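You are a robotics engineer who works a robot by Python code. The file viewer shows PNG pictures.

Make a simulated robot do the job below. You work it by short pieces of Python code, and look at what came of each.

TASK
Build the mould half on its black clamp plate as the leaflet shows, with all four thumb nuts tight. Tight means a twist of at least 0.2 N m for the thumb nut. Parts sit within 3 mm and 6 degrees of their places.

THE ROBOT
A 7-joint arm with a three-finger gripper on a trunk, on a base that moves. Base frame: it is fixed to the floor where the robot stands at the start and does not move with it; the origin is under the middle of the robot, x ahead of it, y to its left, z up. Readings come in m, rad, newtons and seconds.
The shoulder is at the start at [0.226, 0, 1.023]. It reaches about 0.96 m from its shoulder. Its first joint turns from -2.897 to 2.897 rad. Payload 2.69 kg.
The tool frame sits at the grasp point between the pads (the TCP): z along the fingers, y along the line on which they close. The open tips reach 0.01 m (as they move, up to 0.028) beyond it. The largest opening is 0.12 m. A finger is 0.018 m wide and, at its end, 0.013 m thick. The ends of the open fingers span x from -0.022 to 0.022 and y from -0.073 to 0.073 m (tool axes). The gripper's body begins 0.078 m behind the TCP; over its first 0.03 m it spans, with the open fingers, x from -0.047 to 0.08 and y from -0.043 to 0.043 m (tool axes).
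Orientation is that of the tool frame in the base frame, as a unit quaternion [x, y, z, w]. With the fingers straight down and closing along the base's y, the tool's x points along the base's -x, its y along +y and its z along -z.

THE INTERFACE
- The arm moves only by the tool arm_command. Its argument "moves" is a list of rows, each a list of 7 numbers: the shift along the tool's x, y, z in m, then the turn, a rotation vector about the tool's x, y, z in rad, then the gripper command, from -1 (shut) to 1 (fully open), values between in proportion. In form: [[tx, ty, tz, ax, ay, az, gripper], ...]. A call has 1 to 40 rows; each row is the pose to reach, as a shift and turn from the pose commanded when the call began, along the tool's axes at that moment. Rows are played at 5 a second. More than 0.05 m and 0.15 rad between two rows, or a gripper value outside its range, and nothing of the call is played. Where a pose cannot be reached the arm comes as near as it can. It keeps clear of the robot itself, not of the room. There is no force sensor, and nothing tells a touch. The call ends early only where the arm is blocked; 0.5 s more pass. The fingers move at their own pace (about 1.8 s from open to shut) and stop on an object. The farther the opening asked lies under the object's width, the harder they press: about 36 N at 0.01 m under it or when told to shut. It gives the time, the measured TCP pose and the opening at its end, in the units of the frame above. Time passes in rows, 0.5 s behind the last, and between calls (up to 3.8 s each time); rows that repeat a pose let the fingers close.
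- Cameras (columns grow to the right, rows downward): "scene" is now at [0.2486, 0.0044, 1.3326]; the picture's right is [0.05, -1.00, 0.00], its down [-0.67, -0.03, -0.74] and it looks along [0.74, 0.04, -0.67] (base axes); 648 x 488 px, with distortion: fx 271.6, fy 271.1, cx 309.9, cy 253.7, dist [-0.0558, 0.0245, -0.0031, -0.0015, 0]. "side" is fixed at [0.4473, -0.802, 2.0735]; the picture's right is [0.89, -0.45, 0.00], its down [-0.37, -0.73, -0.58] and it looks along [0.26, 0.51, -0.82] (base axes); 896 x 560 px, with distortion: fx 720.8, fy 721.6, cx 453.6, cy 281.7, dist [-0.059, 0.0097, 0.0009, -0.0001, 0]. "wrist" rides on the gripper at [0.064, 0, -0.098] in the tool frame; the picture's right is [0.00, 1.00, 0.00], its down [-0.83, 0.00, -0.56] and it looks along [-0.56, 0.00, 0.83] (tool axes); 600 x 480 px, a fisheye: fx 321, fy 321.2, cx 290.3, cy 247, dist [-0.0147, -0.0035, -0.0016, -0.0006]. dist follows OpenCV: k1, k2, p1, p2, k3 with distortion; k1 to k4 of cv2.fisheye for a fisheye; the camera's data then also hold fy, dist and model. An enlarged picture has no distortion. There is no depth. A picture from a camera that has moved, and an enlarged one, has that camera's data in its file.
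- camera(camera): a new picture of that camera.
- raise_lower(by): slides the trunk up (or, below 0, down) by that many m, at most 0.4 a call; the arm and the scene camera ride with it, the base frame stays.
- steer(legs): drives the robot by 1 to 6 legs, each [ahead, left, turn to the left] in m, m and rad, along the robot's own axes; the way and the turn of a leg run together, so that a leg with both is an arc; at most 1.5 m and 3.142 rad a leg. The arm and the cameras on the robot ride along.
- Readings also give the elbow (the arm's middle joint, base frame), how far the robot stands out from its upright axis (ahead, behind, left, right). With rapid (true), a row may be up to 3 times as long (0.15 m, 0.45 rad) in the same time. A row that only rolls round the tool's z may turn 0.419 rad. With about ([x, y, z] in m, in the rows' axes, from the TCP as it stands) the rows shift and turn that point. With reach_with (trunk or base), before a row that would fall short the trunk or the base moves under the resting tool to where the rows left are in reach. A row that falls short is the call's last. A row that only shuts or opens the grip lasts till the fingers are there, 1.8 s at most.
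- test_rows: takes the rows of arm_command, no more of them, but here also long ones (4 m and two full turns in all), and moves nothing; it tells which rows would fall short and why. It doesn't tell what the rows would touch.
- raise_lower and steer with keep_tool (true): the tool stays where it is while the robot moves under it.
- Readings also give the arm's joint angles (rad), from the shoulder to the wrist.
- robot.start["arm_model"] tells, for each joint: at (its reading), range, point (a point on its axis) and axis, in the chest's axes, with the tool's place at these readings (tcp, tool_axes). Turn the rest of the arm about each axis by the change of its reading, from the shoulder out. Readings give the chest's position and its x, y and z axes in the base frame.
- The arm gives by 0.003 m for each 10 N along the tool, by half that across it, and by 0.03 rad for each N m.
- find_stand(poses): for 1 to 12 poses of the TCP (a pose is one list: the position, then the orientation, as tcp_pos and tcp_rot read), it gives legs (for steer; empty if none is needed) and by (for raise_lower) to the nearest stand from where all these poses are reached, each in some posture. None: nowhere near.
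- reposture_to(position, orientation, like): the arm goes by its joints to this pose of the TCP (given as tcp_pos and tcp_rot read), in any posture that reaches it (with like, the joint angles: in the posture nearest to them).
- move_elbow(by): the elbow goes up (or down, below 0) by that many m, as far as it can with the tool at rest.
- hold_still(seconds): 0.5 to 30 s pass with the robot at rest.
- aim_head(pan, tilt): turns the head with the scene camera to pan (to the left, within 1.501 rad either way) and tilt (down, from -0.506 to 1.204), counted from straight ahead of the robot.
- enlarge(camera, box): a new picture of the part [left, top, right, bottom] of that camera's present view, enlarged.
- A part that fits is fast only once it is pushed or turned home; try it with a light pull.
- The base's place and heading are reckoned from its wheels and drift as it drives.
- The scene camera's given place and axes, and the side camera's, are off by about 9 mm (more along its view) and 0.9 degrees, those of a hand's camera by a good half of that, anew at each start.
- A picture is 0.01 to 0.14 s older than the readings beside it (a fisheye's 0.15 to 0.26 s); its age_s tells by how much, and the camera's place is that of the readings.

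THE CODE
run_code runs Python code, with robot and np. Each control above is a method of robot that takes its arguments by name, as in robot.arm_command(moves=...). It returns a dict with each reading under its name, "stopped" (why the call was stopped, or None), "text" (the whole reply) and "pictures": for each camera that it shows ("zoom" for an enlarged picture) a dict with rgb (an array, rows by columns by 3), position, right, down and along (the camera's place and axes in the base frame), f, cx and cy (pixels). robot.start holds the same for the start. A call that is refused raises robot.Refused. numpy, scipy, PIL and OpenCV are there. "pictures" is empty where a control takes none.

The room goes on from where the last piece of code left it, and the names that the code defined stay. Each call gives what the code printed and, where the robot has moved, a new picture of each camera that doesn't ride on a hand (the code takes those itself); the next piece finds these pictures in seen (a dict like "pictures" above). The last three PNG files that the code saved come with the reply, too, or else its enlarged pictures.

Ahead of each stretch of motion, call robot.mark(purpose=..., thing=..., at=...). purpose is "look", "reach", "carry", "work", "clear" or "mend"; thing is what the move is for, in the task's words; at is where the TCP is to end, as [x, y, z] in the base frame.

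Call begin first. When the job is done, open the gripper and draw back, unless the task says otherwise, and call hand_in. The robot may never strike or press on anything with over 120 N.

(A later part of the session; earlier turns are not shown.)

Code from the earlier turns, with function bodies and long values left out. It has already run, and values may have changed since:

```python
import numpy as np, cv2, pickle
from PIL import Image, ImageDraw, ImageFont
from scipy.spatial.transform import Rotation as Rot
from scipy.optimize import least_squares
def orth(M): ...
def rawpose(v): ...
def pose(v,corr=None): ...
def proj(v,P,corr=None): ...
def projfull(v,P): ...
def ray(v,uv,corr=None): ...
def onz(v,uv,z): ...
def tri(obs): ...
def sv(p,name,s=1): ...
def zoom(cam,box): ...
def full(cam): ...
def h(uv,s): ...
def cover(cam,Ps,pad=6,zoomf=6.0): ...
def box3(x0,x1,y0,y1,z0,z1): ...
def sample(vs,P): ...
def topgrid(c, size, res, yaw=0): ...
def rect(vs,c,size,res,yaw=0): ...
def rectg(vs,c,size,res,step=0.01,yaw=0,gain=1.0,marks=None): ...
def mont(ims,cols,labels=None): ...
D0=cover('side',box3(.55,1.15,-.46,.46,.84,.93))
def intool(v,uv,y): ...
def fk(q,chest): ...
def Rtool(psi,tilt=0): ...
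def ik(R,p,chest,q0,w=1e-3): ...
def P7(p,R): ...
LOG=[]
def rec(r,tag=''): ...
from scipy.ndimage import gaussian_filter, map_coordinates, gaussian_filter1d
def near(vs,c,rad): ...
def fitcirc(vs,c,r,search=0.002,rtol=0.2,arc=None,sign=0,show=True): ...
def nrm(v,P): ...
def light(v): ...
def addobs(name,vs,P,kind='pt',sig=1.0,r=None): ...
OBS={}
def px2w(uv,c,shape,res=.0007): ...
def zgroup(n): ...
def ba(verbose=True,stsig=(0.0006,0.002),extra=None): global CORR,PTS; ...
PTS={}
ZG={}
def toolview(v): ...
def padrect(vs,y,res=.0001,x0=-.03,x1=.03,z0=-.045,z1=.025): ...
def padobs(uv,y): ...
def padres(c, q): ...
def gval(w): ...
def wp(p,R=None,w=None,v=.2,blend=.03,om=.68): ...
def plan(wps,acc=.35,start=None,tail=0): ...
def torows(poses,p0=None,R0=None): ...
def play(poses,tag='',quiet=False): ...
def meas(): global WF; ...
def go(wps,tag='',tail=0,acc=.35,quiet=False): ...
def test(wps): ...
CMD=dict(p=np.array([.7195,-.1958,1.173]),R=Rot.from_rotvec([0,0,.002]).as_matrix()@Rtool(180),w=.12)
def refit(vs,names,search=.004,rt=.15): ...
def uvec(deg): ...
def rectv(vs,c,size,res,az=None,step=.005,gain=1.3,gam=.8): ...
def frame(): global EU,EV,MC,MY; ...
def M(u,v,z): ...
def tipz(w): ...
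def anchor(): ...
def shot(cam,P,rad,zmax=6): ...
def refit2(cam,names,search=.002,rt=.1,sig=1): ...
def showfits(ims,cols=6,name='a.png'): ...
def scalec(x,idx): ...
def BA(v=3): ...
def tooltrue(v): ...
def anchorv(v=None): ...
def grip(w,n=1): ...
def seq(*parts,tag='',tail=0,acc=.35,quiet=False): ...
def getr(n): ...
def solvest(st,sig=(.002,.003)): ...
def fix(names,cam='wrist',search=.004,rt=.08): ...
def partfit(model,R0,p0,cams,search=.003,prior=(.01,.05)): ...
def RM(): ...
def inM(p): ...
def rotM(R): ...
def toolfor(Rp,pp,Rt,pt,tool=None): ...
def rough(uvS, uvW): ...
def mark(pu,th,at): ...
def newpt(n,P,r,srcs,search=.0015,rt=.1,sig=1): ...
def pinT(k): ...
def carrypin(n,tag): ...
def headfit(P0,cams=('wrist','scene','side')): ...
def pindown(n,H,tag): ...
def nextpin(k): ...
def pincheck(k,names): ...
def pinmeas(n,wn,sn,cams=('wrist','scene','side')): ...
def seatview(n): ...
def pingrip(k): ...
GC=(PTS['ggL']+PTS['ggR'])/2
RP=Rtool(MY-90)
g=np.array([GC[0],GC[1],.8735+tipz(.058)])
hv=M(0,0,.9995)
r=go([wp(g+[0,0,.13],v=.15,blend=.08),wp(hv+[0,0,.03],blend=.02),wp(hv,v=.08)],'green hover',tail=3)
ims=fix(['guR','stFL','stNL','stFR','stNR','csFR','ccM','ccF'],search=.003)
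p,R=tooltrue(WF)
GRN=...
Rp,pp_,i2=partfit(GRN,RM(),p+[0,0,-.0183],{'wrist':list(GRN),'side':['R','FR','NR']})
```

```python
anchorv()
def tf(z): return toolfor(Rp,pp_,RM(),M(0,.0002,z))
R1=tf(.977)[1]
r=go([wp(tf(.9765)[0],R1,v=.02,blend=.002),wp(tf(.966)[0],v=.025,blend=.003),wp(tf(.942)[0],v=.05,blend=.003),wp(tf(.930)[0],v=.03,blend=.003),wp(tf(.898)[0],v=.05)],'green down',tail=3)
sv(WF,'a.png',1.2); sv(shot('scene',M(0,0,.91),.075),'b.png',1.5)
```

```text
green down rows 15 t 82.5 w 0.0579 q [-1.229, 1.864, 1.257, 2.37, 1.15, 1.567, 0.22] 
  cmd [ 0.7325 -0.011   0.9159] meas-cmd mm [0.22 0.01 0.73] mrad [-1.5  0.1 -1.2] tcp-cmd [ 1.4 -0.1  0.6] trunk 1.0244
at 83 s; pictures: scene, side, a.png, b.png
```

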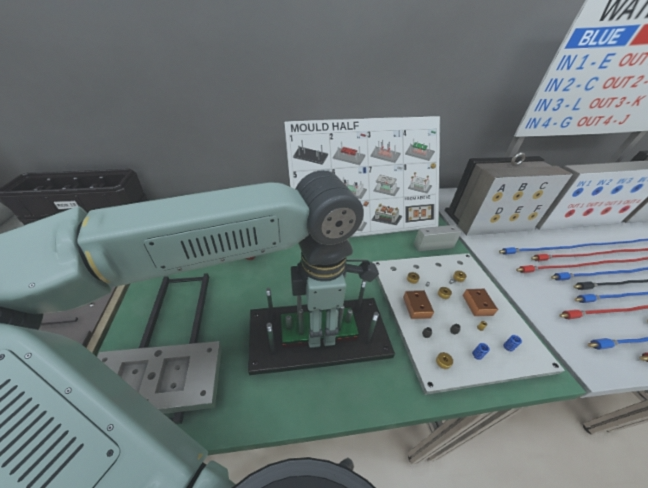

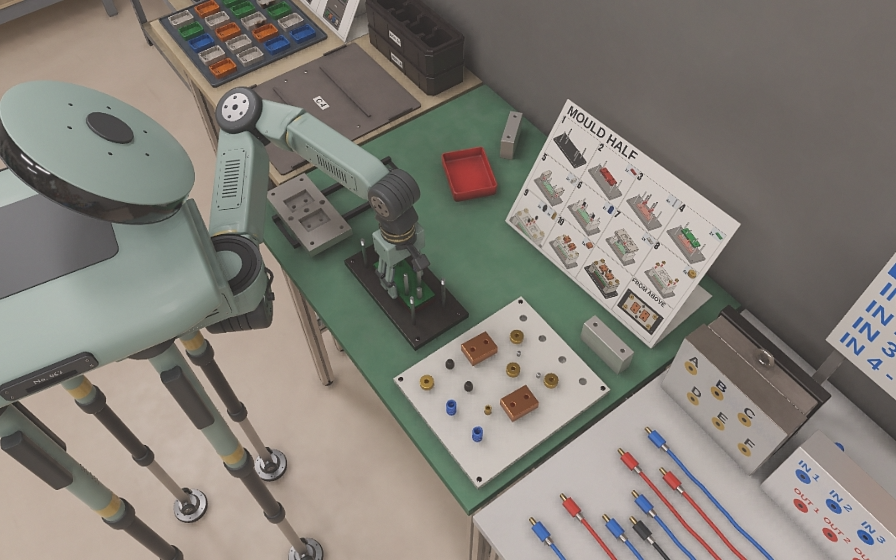

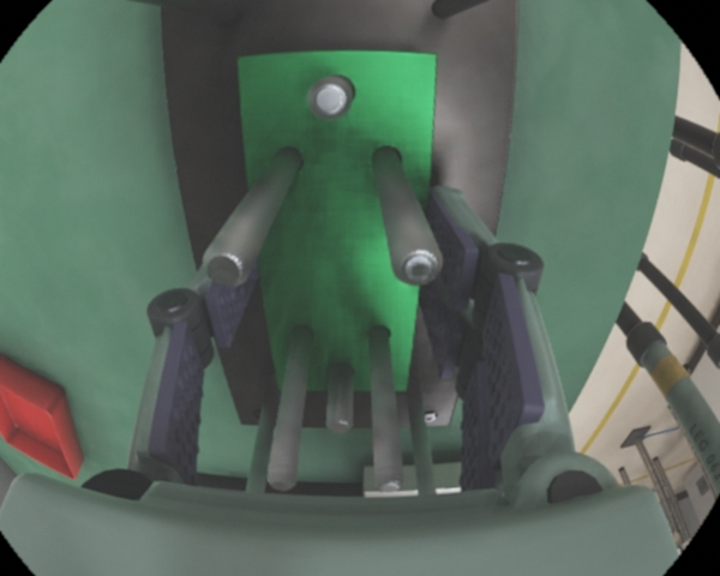

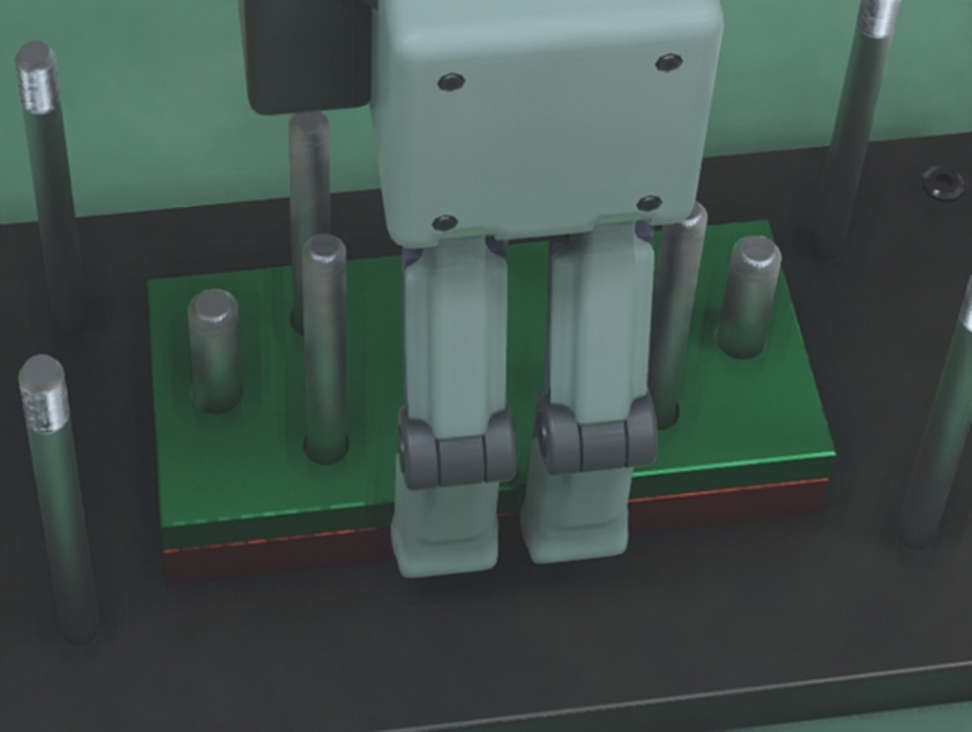

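```python
SA=(PTS['sa1']+PTS['sa2'])/2; d=PTS['sa1']-PTS['sa2']; SAY=np.degrees(np.arctan2(d[1],d[0])); SB=(PTS['sb1']+PTS['sb2'])/2; d=PTS['sb2']-PTS['sb1']; SBY=np.degrees(np.arctan2(d[1],d[0])); print(SA,SAY,SB,SBY)
sv(mont([rectg(D0,SA,(.045,.12),.00012,.005,np.radians(SAY-90)),rectg(D0,SB,(.045,.12),.00012,.005,np.radians(SBY-90))],1),'a.png')
def tipz(w): return -.032+np.sqrt(.06**2-(w/2-.0172)**2)
p=CMD['p'].copy(); RA=Rtool(SAY+90); g=SA+[0,0,-.018+tipz(.103)]
WA=[wp(p+[0,0,.085],v=.15,blend=.005),wp(p+[0,0,.115],blend=.025),wp(g+[-.02,.02,.085],RA,.12,blend=.04),wp(g+[0,0,.03],blend=.01),wp(g,v=.08)]
test(WA)
```

```text
[ 1.015  -0.318   0.9139] 100.96341424811494 [1.1349 0.2608 0.914 ] 48.29807887050573
21 every row is in reach
at 83 s; pictures: scene, side, a.png
```

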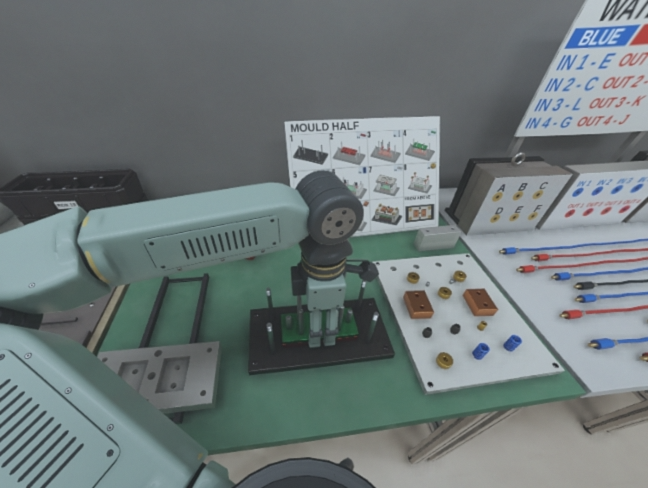

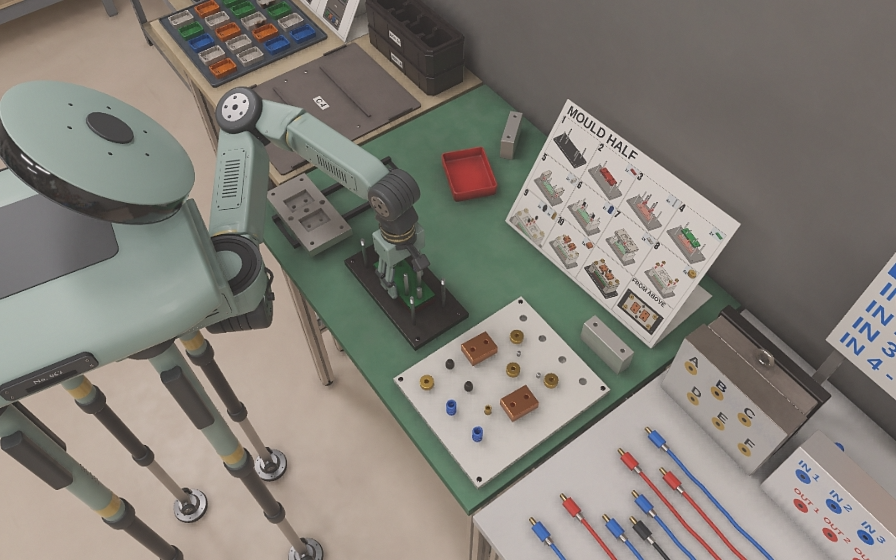

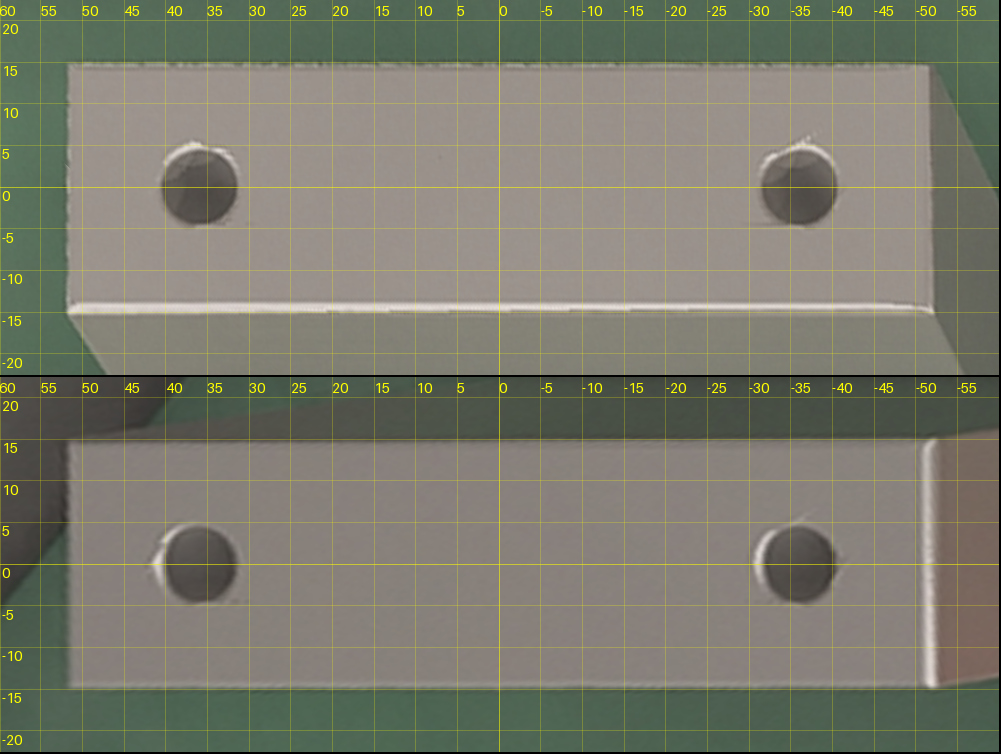

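```python
p=CMD['p'].copy(); mark('clear','green plate',p+[0,0,.09]); seq(('g',.074,1),quiet=True)
g=SA+[0,0,-.018+tipz(.104)]; mark('reach','spacer block',g)
r=go([wp(p+[0,0,.085],v=.15,blend=.005),wp(p+[0,0,.115],blend=.025),wp(g+[-.02,.02,.085],RA,.12,blend=.04),wp(g+[0,0,.03],blend=.01),wp(g,v=.08)],'at spacer A',tail=3)
sv(WF,'a.png',1.2)
ims=fix(['sa1','sa2','pp2'],search=.003); p,R=tooltrue(WF); print((p-CMD['p'])*1000,Rot.from_matrix(R@CMD['R'].T).as_rotvec()*1000); showfits(ims,8,'b.png')
```

```text
at spacer A rows 24 t 88.2 w 0.1196 q [0.065, 1.751, 1.527, 0.85, 1.459, 1.724, 2.028] 
  cmd [ 1.015  -0.318   0.9128] meas-cmd mm [-2.78 -0.97 -0.61] mrad [-0.4  3.8  0.1] tcp-cmd [-1.8 -0.6 -0.7] trunk 1.0244
wrist station [-0.42 -0.09 -1.19  0.2  -0.24 -0.49] [('sa1', 0.2), ('sa2', 0.2), ('pp2', 0.2)]
[-3.1728 -1.0652 -1.7854] [-0.242   3.5503 -0.3974]
at 88 s; pictures: scene, side, a.png, b.png
```

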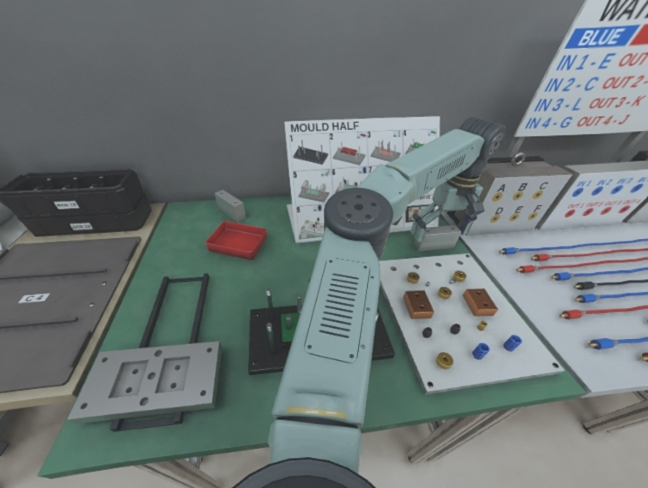

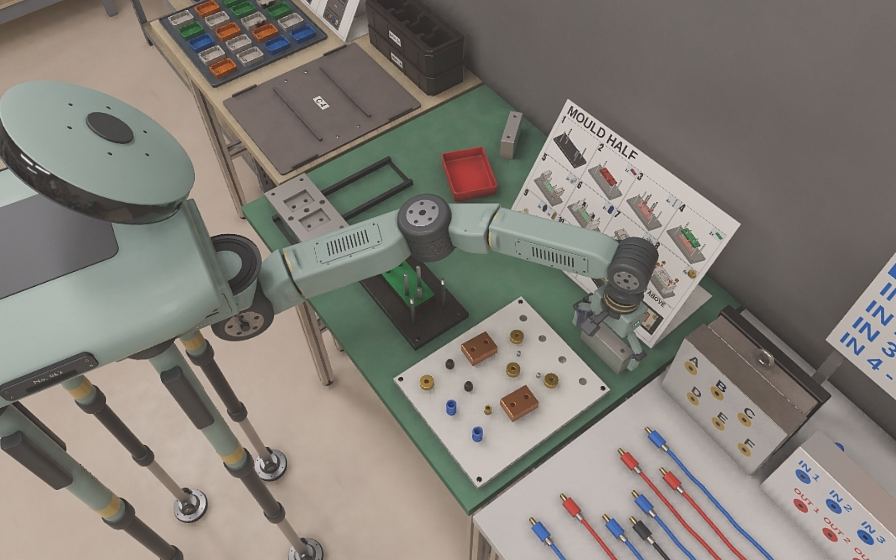

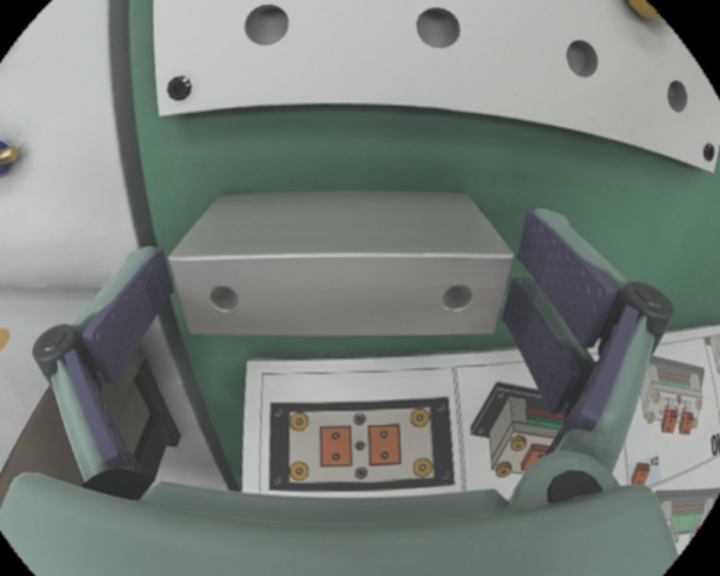

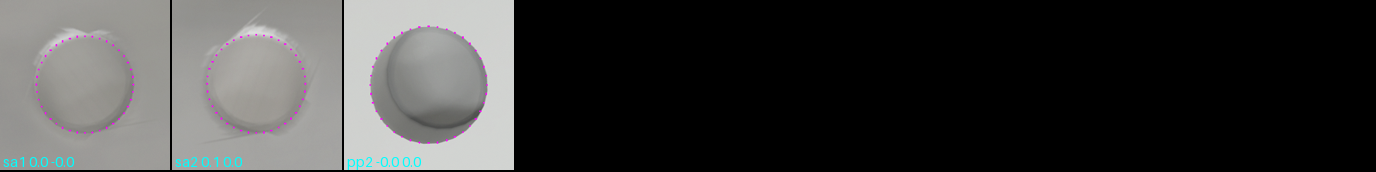

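```python
sv(zoom('wrist',[215,310,395,420]),'b.png',1.5)
anchorv(); g=SA+[0,0,-.018+tipz(.104)]
r=play([(g,RA,CMD['w']),(g,RA,.092),(g,RA,.092)],'grip spacer A',quiet=True); print(r['width']); assert .099<r['width']<.106
hv=M(0,.086,1.025); mark('carry','spacer block',M(0,.086,.927))
r=go([wp(g+[-.004,.002,.05],v=.12,blend=.02),wp(g+[-.09,.08,.135],blend=.08),wp(hv+[0,0,.028],RP,blend=.02),wp(hv,v=.08)],'spacer A hover',tail=3)
sv(WF,'a.png',1.5)
```

```text
0.1041
spacer A hover rows 24 t 94.5 w 0.1041 q [-1.47, 1.911, 0.991, 2.194, 0.944, 1.798, 0.511] 
  cmd [0.7181 0.0744 1.025 ] meas-cmd mm [3.11 1.01 0.61] mrad [-1.4 -0.3 -3.4] tcp-cmd [4.3 1.5 2. ] trunk 1.0239
at 95 s; pictures: scene, side, b.png, a.png
```

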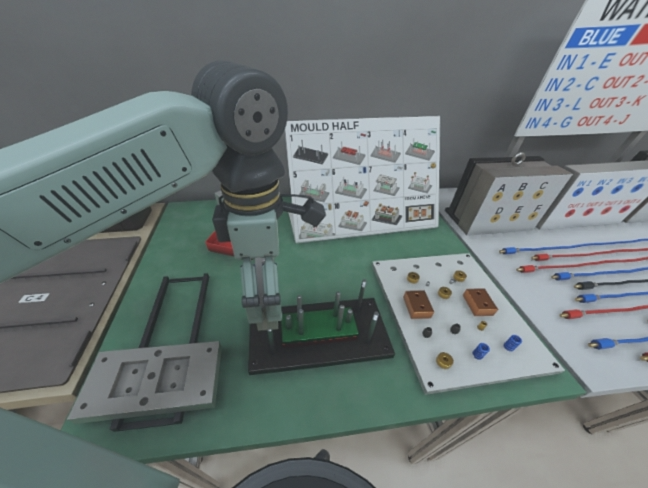

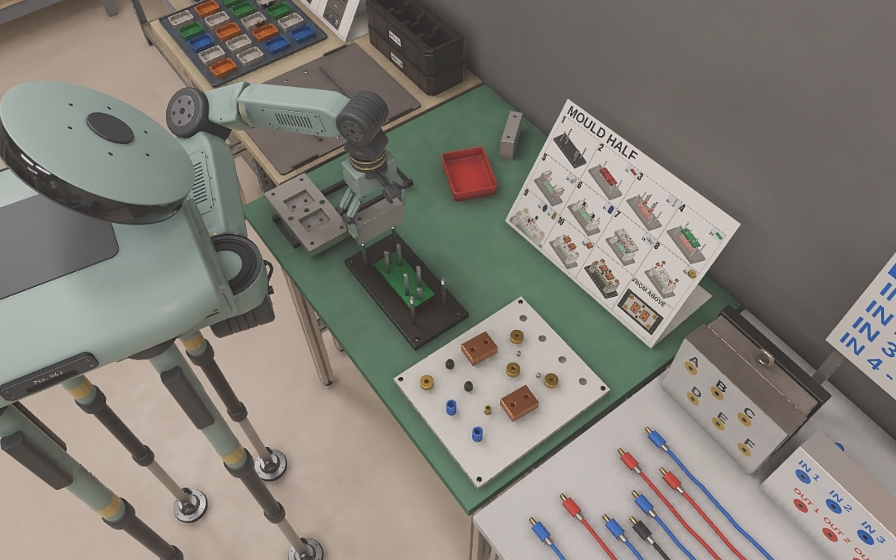

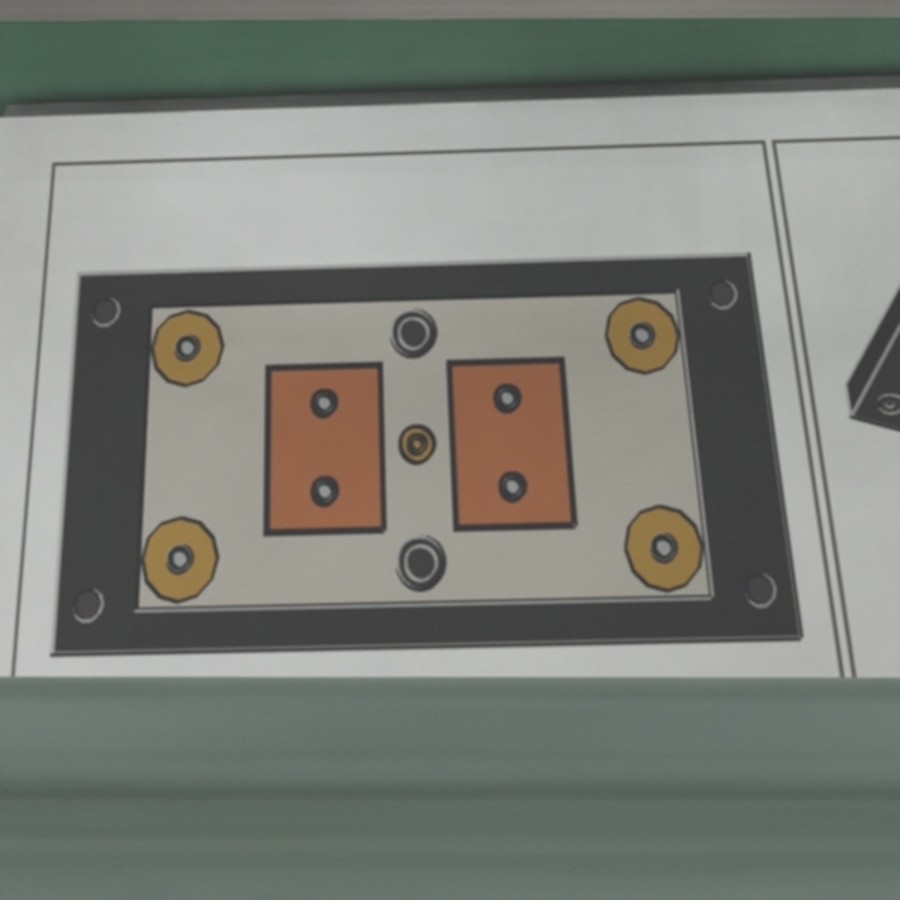

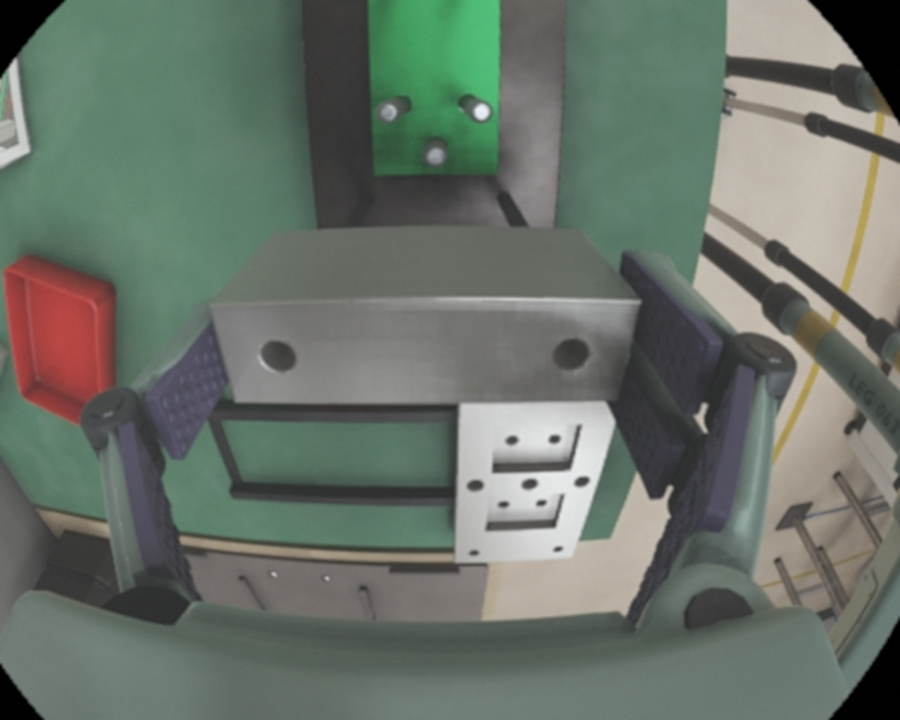

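```python
lib7=r'''
def edgepts(v,A,B,search,n=14,t0=.12,t1=.88):
    """image points of the strongest edge near the 3D segment A-B"""
    out=[]; g=v.get('_g')
    if g is None: g=v['_g']=np.sqrt(np.stack([gaussian_filter(v['rgb'][...,k].astype(float),1.0) for k in range(3)],-1)+5)
    H,W=g.shape[:2]; a,b=proj(v,A),proj(v,B); tv=(b-a)/np.linalg.norm(b-a); nv=np.array([-tv[1],tv[0]]); t_=pose(v)[1]
    for t in np.linspace(t0,t1,n):
        P=A+(B-A)*t; c=proj(v,P); S=max(2.5,search*v['f']/((P-t_)@pose(v)[0][:,2])); rs=np.arange(-S,S,.25)
        if not(S<c[0]<W-S and S<c[1]<H-S): continue
        prof=0
        for o in (-3,-1.5,0,1.5,3):
            q=c+o*tv+rs[:,None]*nv; prof=prof+np.stack([map_coordinates(g[...,k],[q[:,1],q[:,0]],order=1,mode='nearest') for k in range(3)],-1)
        m=np.linalg.norm(np.gradient(gaussian_filter1d(prof,2,axis=0),axis=0),axis=-1); k=m.argmax()
        if 0<k<len(rs)-1: out.append(c+rs[k]*nv)
    return out
def boxfit(model,edges,R0,p0,cams,ecams,rad,search=.003,prior=(.01,.03)):
    """edges: name->(A,B[,t0,t1]) local; ecams: {cam:[edge names]}"""
    R,p=R0.copy(),np.array(p0,float); vs={(c,n):shot(c,p+R@model[n][0],model[n][1]+.007) for c in cams for n in cams[c]}
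    ev={c:shot(c,[p+R@np.array(edges[n][k]) for n in ecams[c] for k in(0,1)],rad) for c in ecams}
    for se in (search,.0012,.0008):
        ims=[];rays=[];er=[];dr={c:[] for c in ev}
        for (c,n),v in vs.items():
            P=p+R@model[n][0]; C,r_,e,I=fitcirc(v,P,model[n][1],se,.08); rays.append((n,c)+ray(v,proj(v,C))); ims.append((I,c[:2]+n+' %.1f %.1f'%tuple((C-P)[:2]*1000)))
        for c,v in ev.items():
            for n in ecams[c]:
                e=edges[n]; kw=dict(t0=e[2],t1=e[3]) if len(e)>2 else {}
                for uv in edgepts(v,p+R@np.array(e[0]),p+R@np.array(e[1]),se,**kw): er.append((n,c)+ray(v,uv)); dr[c].append(uv)
        def f(x):
            res=[]; Rx=Rot.from_rotvec(x[3:]).as_matrix()@R0
            for n,c,t,d in rays:
                Q=p0+x[:3]+Rx@model[n][0]-t; res+=list((Q-d*(Q@d))/(.0001 if c=='wrist' else .0003))
            for n,c,t,d in er:
                A=p0+x[:3]+Rx@np.array(edges[n][0]); u=Rx@(np.array(edges[n][1])-edges[n][0]); w=np.cross(u,d); res.append((A-t)@w/np.linalg.norm(w)/.0005)
            return np.r_[res,x/np.array([prior[0]]*3+[prior[1]]*3)]
        s=least_squares(f,np.zeros(6),x_scale=1e-3,loss='soft_l1',f_scale=1.5); p=p0+s.x[:3]; R=Rot.from_rotvec(s.x[3:]).as_matrix()@R0
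    o=3*len(rays); print('holes',[(r_[1][:2]+r_[0],round(float(np.linalg.norm(s.fun[3*i:3*i+3])),1)) for i,r_ in enumerate(rays)])
    print('edges mm',{c[:2]+n:round(float(np.median([s.fun[o+i]*.5 for i,e in enumerate(er) if e[:2]==(n,c)] or [9])),2) for c in ecams for n in ecams[c]})
    pics=[]
    for c,v in ev.items():
        I=Image.fromarray(v['rgb']); d=ImageDraw.Draw(I)
        for uv in dr[c]: d.ellipse([uv[0]-1.5,uv[1]-1.5,uv[0]+1.5,uv[1]+1.5],fill=(255,0,255))
        pics.append(I)
    return R,p,ims,pics
def boxedges(a,b,hh):
    """box with half sizes a (u), b (v), top at 0, height hh. names: t/b + N,F,L,R ; v + corner"""
    E={}
    for z,k in((0,'t'),(-hh,'b')):
        E[k+'N']=([-a,-b,z],[-a,b,z]);E[k+'F']=([a,-b,z],[a,b,z]);E[k+'L']=([-a,b,z],[a,b,z]);E[k+'R']=([-a,-b,z],[a,-b,z])
    for n,x,y in(('NL',-a,b),('NR',-a,-b),('FL',a,b),('FR',a,-b)): E['v'+n]=([x,y,0],[x,y,-hh])
    return E
'''
exec(lib7)
ims=fix(['guL','eFL','eNL','ccM','ccF','ccN','csFL','csNL'],search=.003)
for n in ('eFL','eNL'): OBS.pop((n,WF['st'],'pt'))
print(solvest(WF['st']))
p,R=tooltrue(WF); print('tool',inM(p)*1000,Rot.from_matrix(R@RP.T).as_rotvec()*1000)
SPM={'F':([.036,0,0],.0045),'N':([-.036,0,0],.0045)}; SPE=boxedges(.052,.015,.054)
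Rp,pp_,i2,pics=boxfit(SPM,SPE,RM(),p+[0,0,.0012],{'wrist':['F','N']},{'wrist':['tL','bR','vFR','vNR'],'side':['bR','vFR','bN']},.008)
print('part',inM(pp_)*1000,rotM(Rp)*1000,'bottom',inM(pp_+Rp@[0,0,-.054])*1000,'in tool',R.T@(pp_-p)*1000)
showfits(ims+i2,10); sv(mont(pics,2),'b.png')
```

```text
wrist station [-0.11  0.45  0.55 -0.39  0.14  1.32] [('guL', 1.2), ('eFL', 1.7), ('eNL', 1.0), ('ccM', 0.2), ('ccF', 0.4), ('ccN', 0.6), ('csFL', 0.5), ('csNL', 0.5)]
(array([-0.0004,  0.0001, -0.0001,  0.0014,  0.0001,  0.0004]), [('guL', 0.1), ('ccM', 0.2), ('ccF', 0.1), ('ccN', 0.4), ('csFL', 0.4), ('csNL', 0.3)])
tool [   2.8074   86.7995 1025.6096] [ 0.0197 -0.2323 -2.9505]
holes [('wrF', 1.9), ('wrN', 0.3)]
edges mm {'wrtL': 0.05, 'wrbR': 0.06, 'wrvFR': -0.16, 'wrvNR': -0.2, 'sibR': 0.01, 'sivFR': 0.16, 'sibN': -0.17}
part [   2.7057   86.5504 1026.3491] [-6.1879  2.9776 -1.3922] bottom [  2.5447  86.2163 972.3504] in tool [ 0.2495  0.1008 -0.7396]
at 95 s; pictures: a.png, b.png
```

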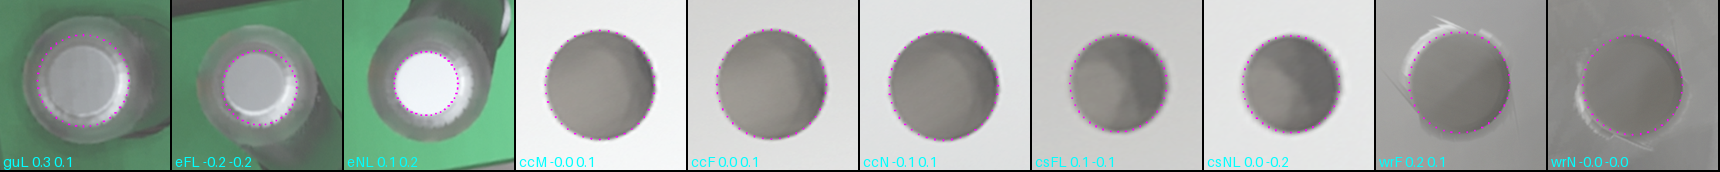

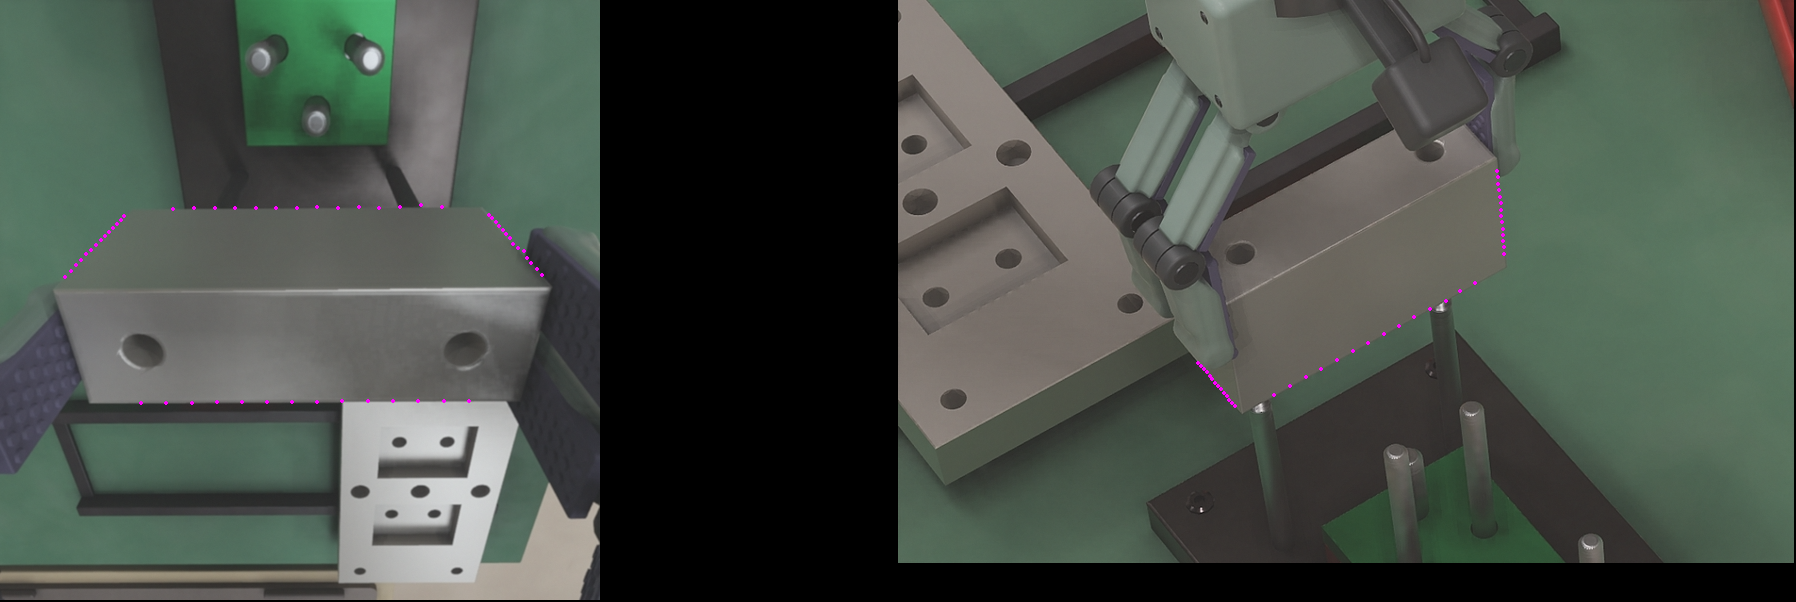

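```python
anchorv()
def halftilt(Rp,pp,hh,k=.5):
    """take back part of a measured lean, about the block's mid height"""
    w=rotM(Rp); w2=np.array([w[0]*k,w[1]*k,w[2]]); R2=RM()@Rot.from_rotvec(w2).as_matrix(); c=pp+Rp@[0,0,-hh]; return R2,c-R2@[0,0,-hh]
Rq,pq=halftilt(Rp,pp_,.035)
def tf(z): return toolfor(Rq,pq,RM(),M(0,.086,z))
r=go([wp(tf(1.0235)[0],tf(1)[1],v=.015,blend=.001),wp(tf(1.012)[0],v=.02,blend=.003),wp(tf(.935)[0],v=.07,blend=.003),wp(tf(.928)[0],v=.03)],'spacer A down',tail=3)
sv(WF,'a.png',1.2); sv(shot('side',M(0,.07,.91),.075),'b.png',1.2)
```

```text
spacer A down rows 15 t 97.6 w 0.1041 q [-1.482, 1.801, 1.192, 2.361, 1.143, 1.669, 0.466] 
  cmd [0.7182 0.0748 0.9273] meas-cmd mm [2.08 0.52 2.12] mrad [ 2.4  2.6 -0.7] tcp-cmd [ 1.8 -0.3  2.5] trunk 1.0239
at 98 s; pictures: scene, side, a.png, b.png
```

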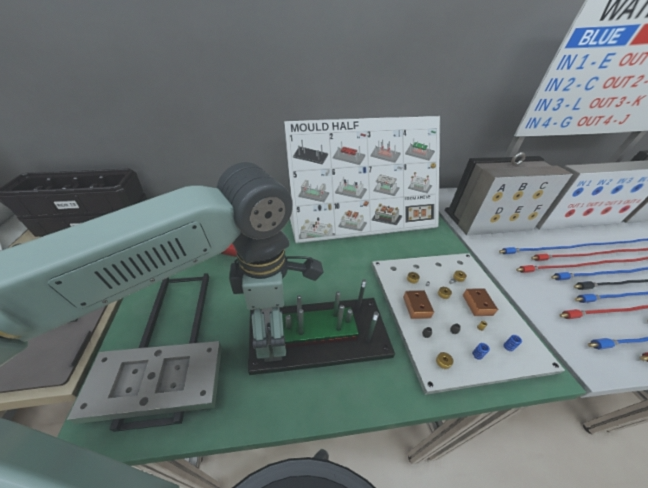

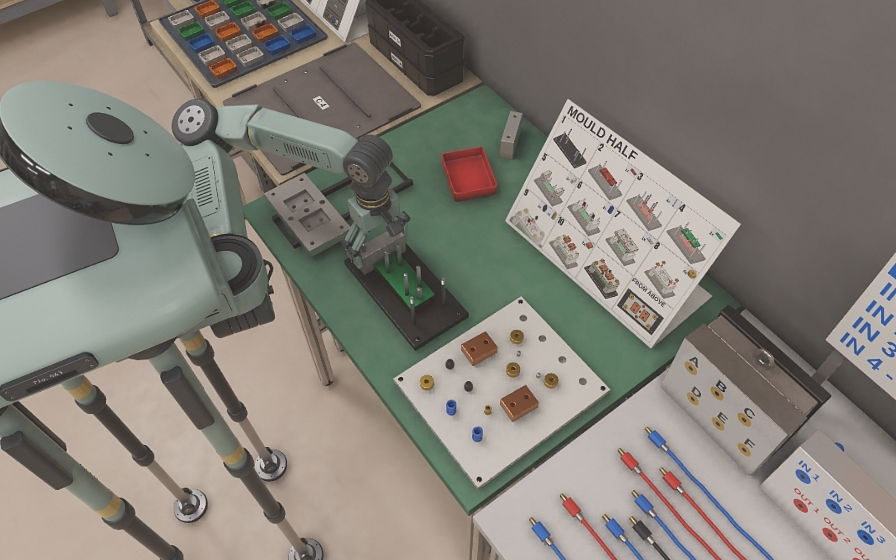

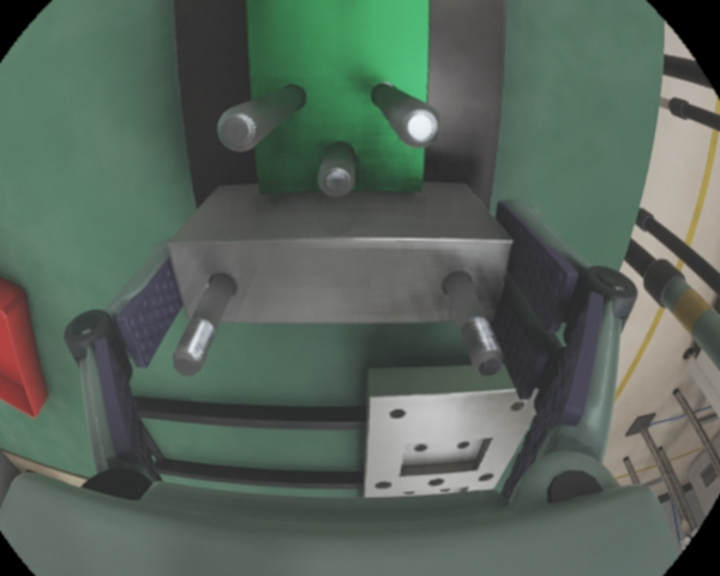

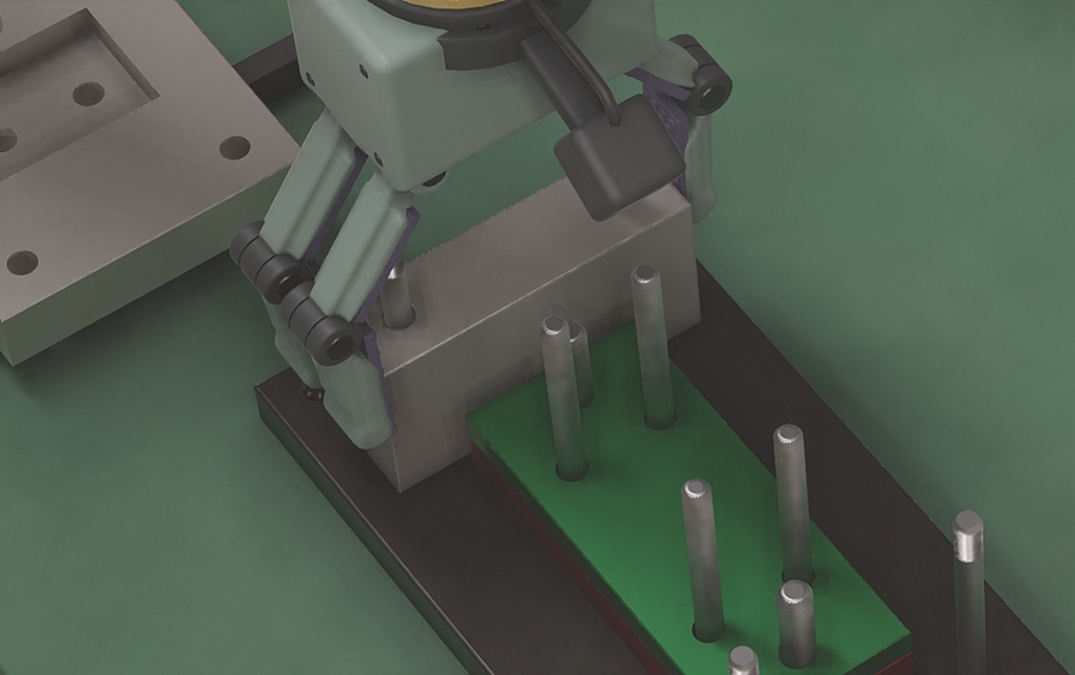

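```python
RB=Rtool(SBY,20); S0_=-.017
gB=SB+S0_*uvec(SBY)+[0,0,-.022]-tipz(.03)*RB[:,2]; print(gB)
p=CMD['p'].copy()
WB=[wp(p+[0,0,.06],v=.15,blend=.005),wp(p+[0,0,.10],blend=.035),wp(gB-.085*RB[:,2]+[-.01,0,0],RB,.052,blend=.04),wp(gB-.035*RB[:,2],blend=.005),wp(gB,v=.08)]
test(WB)
offB=gB-SB; RBm=Rtool(MY,20)
def tB(z): return M(0,-.086,z)+Rot.from_rotvec([0,0,np.radians(MY-SBY)]).apply(offB)
WB2=[wp(gB+[-.005,-.003,.05],v=.12,blend=.02),wp(gB+[-.12,-.09,.135],blend=.08),wp(tB(1.054),RBm,blend=.02),wp(tB(1.026),v=.08),wp(tB(.928),v=.08)]
test(WB+WB2)
ch=np.array(LOG[-1]['chest position']); q=np.array(LOG[-1]['joint angles'])
for p_,R_ in ((gB,RB),(tB(1.054),RBm),(tB(.928),RBm)):
    q,e=ik(R_,p_,ch,q); print(q.round(2),e,fk(q,ch)[2][[3,5]])
```

```text
[1.1172 0.241  0.9183]
26 every row is in reach
25 every row is in reach
[-0.74  1.77  1.58  0.92  1.71  1.5  -1.02] 1.5813570143626374e-05 [[0.7062 0.2126 1.094 ]
 [1.0637 0.1809 1.1395]]
[-0.97  2.05  0.85  2.31  1.09  1.74 -1.69] 9.63133121283732e-06 [[ 0.6178  0.241   1.2096]
 [ 0.6414 -0.1131  1.2795]]
[-0.94  1.95  1.16  2.55  1.36  1.57 -1.84] 3.447714767816217e-06 [[ 0.6412  0.2483  1.1696]
 [ 0.6414 -0.1131  1.1535]]
at 98 s; pictures: scene, side
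```

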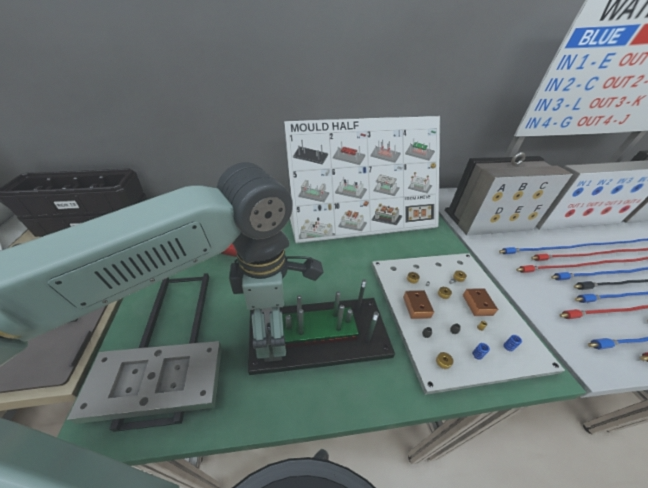

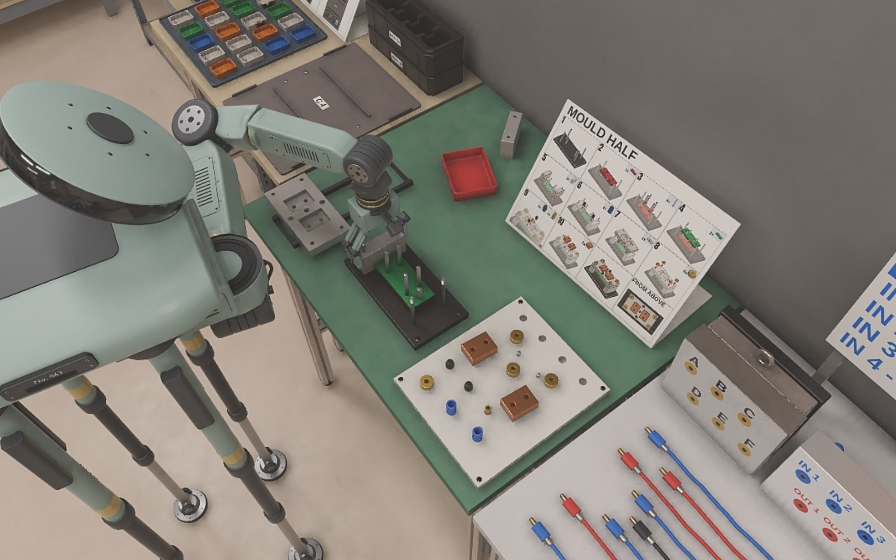

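```python
RB=Rtool(SBY,14); RBm=Rtool(MY,14); S0_=-.0175
gB=SB+S0_*uvec(SBY)+[0,0,-.022]-tipz(.03)*RB[:,2]; offB=gB-SB
for p_,R_ in ((gB,RB),(gB-.085*RB[:,2]+[-.02,0,0],RB),(tB(.928),RBm)):
    q,e=ik(R_,p_,ch,q); print(q.round(2),e)
p=CMD['p'].copy()
WB=[wp(p+[0,0,.06],v=.15,blend=.005),wp(p+[0,0,.10],blend=.035),wp(gB-.08*RB[:,2]+[-.02,0,0],RB,.052,blend=.04),wp(gB-.035*RB[:,2],blend=.005),wp(gB,v=.08)]
t=robot.test_rows(moves=torows(plan(WB)))['text']; print(t); assert 'every row' in t
mark('clear','spacer block',p+[0,0,.07]); seq(('g',.12,1),quiet=True)
mark('reach','spacer block',gB)
r=go(WB,'at spacer B',tail=3)
sv(WF,'a.png',1.2)
ims=fix(['sb1','sb2'],search=.004); p,R=tooltrue(WF); print((p-CMD['p'])*1000,Rot.from_matrix(R@CMD['R'].T).as_rotvec()*1000); showfits(ims,8,'b.png')
```

```text
[-0.66  1.75  1.55  0.71  1.66  1.57 -0.89] 4.1568388588005116e-05
[-0.74  1.87  1.49  0.86  1.6   1.69 -0.96] 2.7031587822747372e-06
[-0.94  1.89  1.17  2.48  1.3   1.6  -1.77] 1.0730701554961165e-05
every row is in reach
at spacer B rows 29 t 104.3 w 0.0521 q [-0.644, 1.787, 1.648, 0.696, 1.562, 1.536, -0.887] 
  cmd [1.1187 0.2427 0.9191] meas-cmd mm [-0.25 -1.03 -0.1 ] mrad [-2.   1.9  1.6] tcp-cmd [ 1.4 -1.8 -0. ] trunk 1.0249
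wrist station [-0.44  0.65 -1.    0.17  0.09 -1.14] [('sb1', 0.3), ('sb2', 0.2)]
[-0.735  -0.3281 -1.0946] [-1.8362  2.0161  0.5055]
at 104 s; pictures: scene, side, a.png, b.png
```

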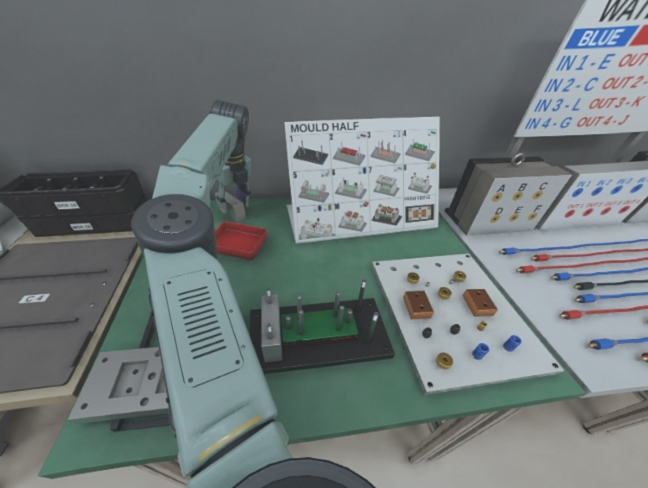

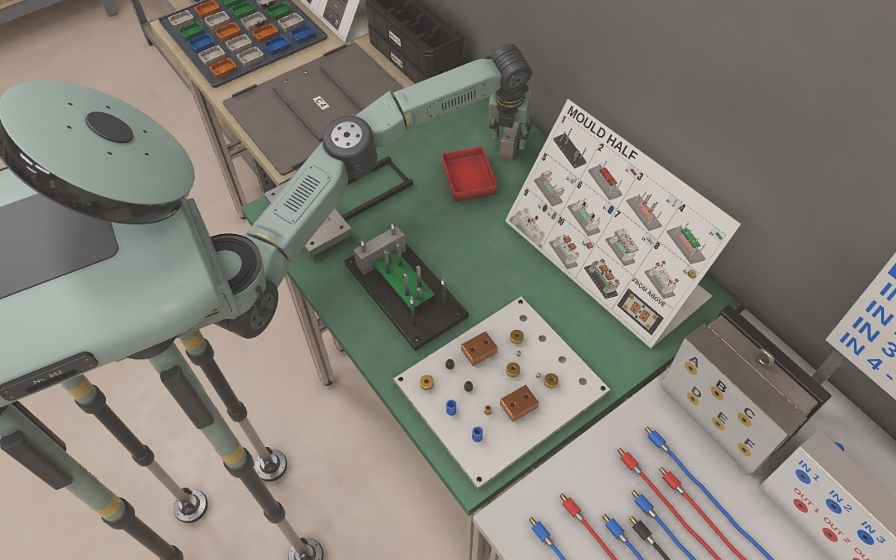

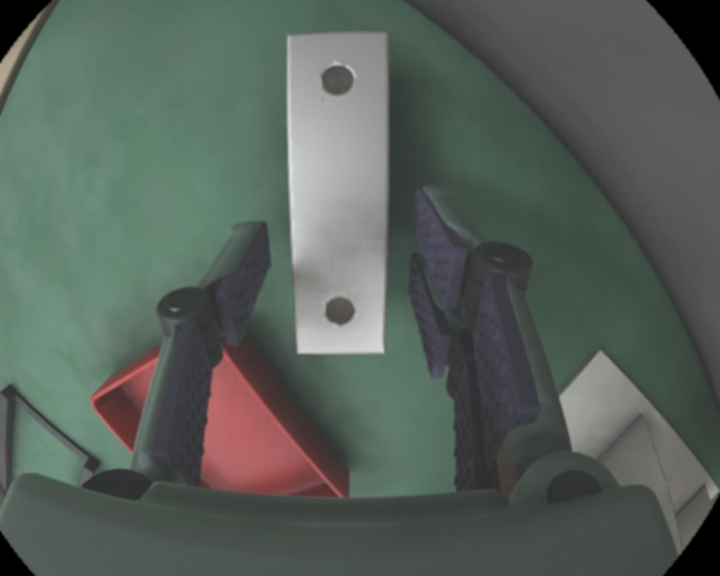

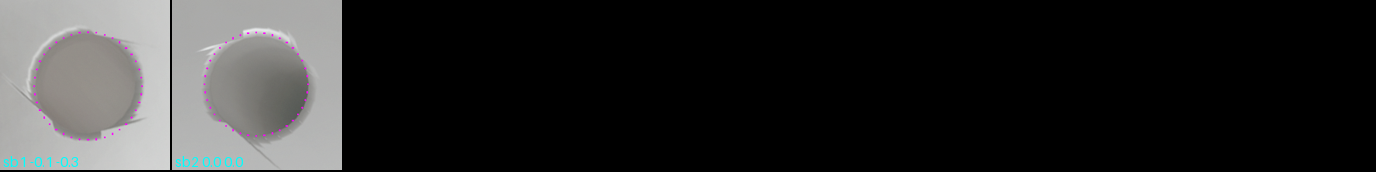

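```python
anchorv()
r=play([(gB,RB,CMD['w']),(gB,RB,.018),(gB,RB,.018)],'grip spacer B',quiet=True); print(r['width']); assert .026<r['width']<.032
mark('carry','spacer block',tB(.928))
r=go([wp(gB+[-.006,-.003,.06],v=.12,blend=.015),wp(gB+[-.13,-.055,.135],blend=.08),wp(tB(1.054),RBm,blend=.02),wp(tB(1.028),v=.08)],'spacer B hover',tail=3)
sv(WF,'a.png',1.5)
```

```text
0.0301
spacer B hover rows 24 t 110.5 w 0.0301 q [-0.967, 2.028, 0.946, 2.293, 1.066, 1.705, -1.655] 
  cmd [ 0.723  -0.0993  1.0331] meas-cmd mm [ 0.94 -1.3  -1.1 ] mrad [ 8.  -1.4  5.4] tcp-cmd [ 1.1 -0.2  0.9] trunk 1.0246
at 111 s; pictures: scene, side, a.png
```

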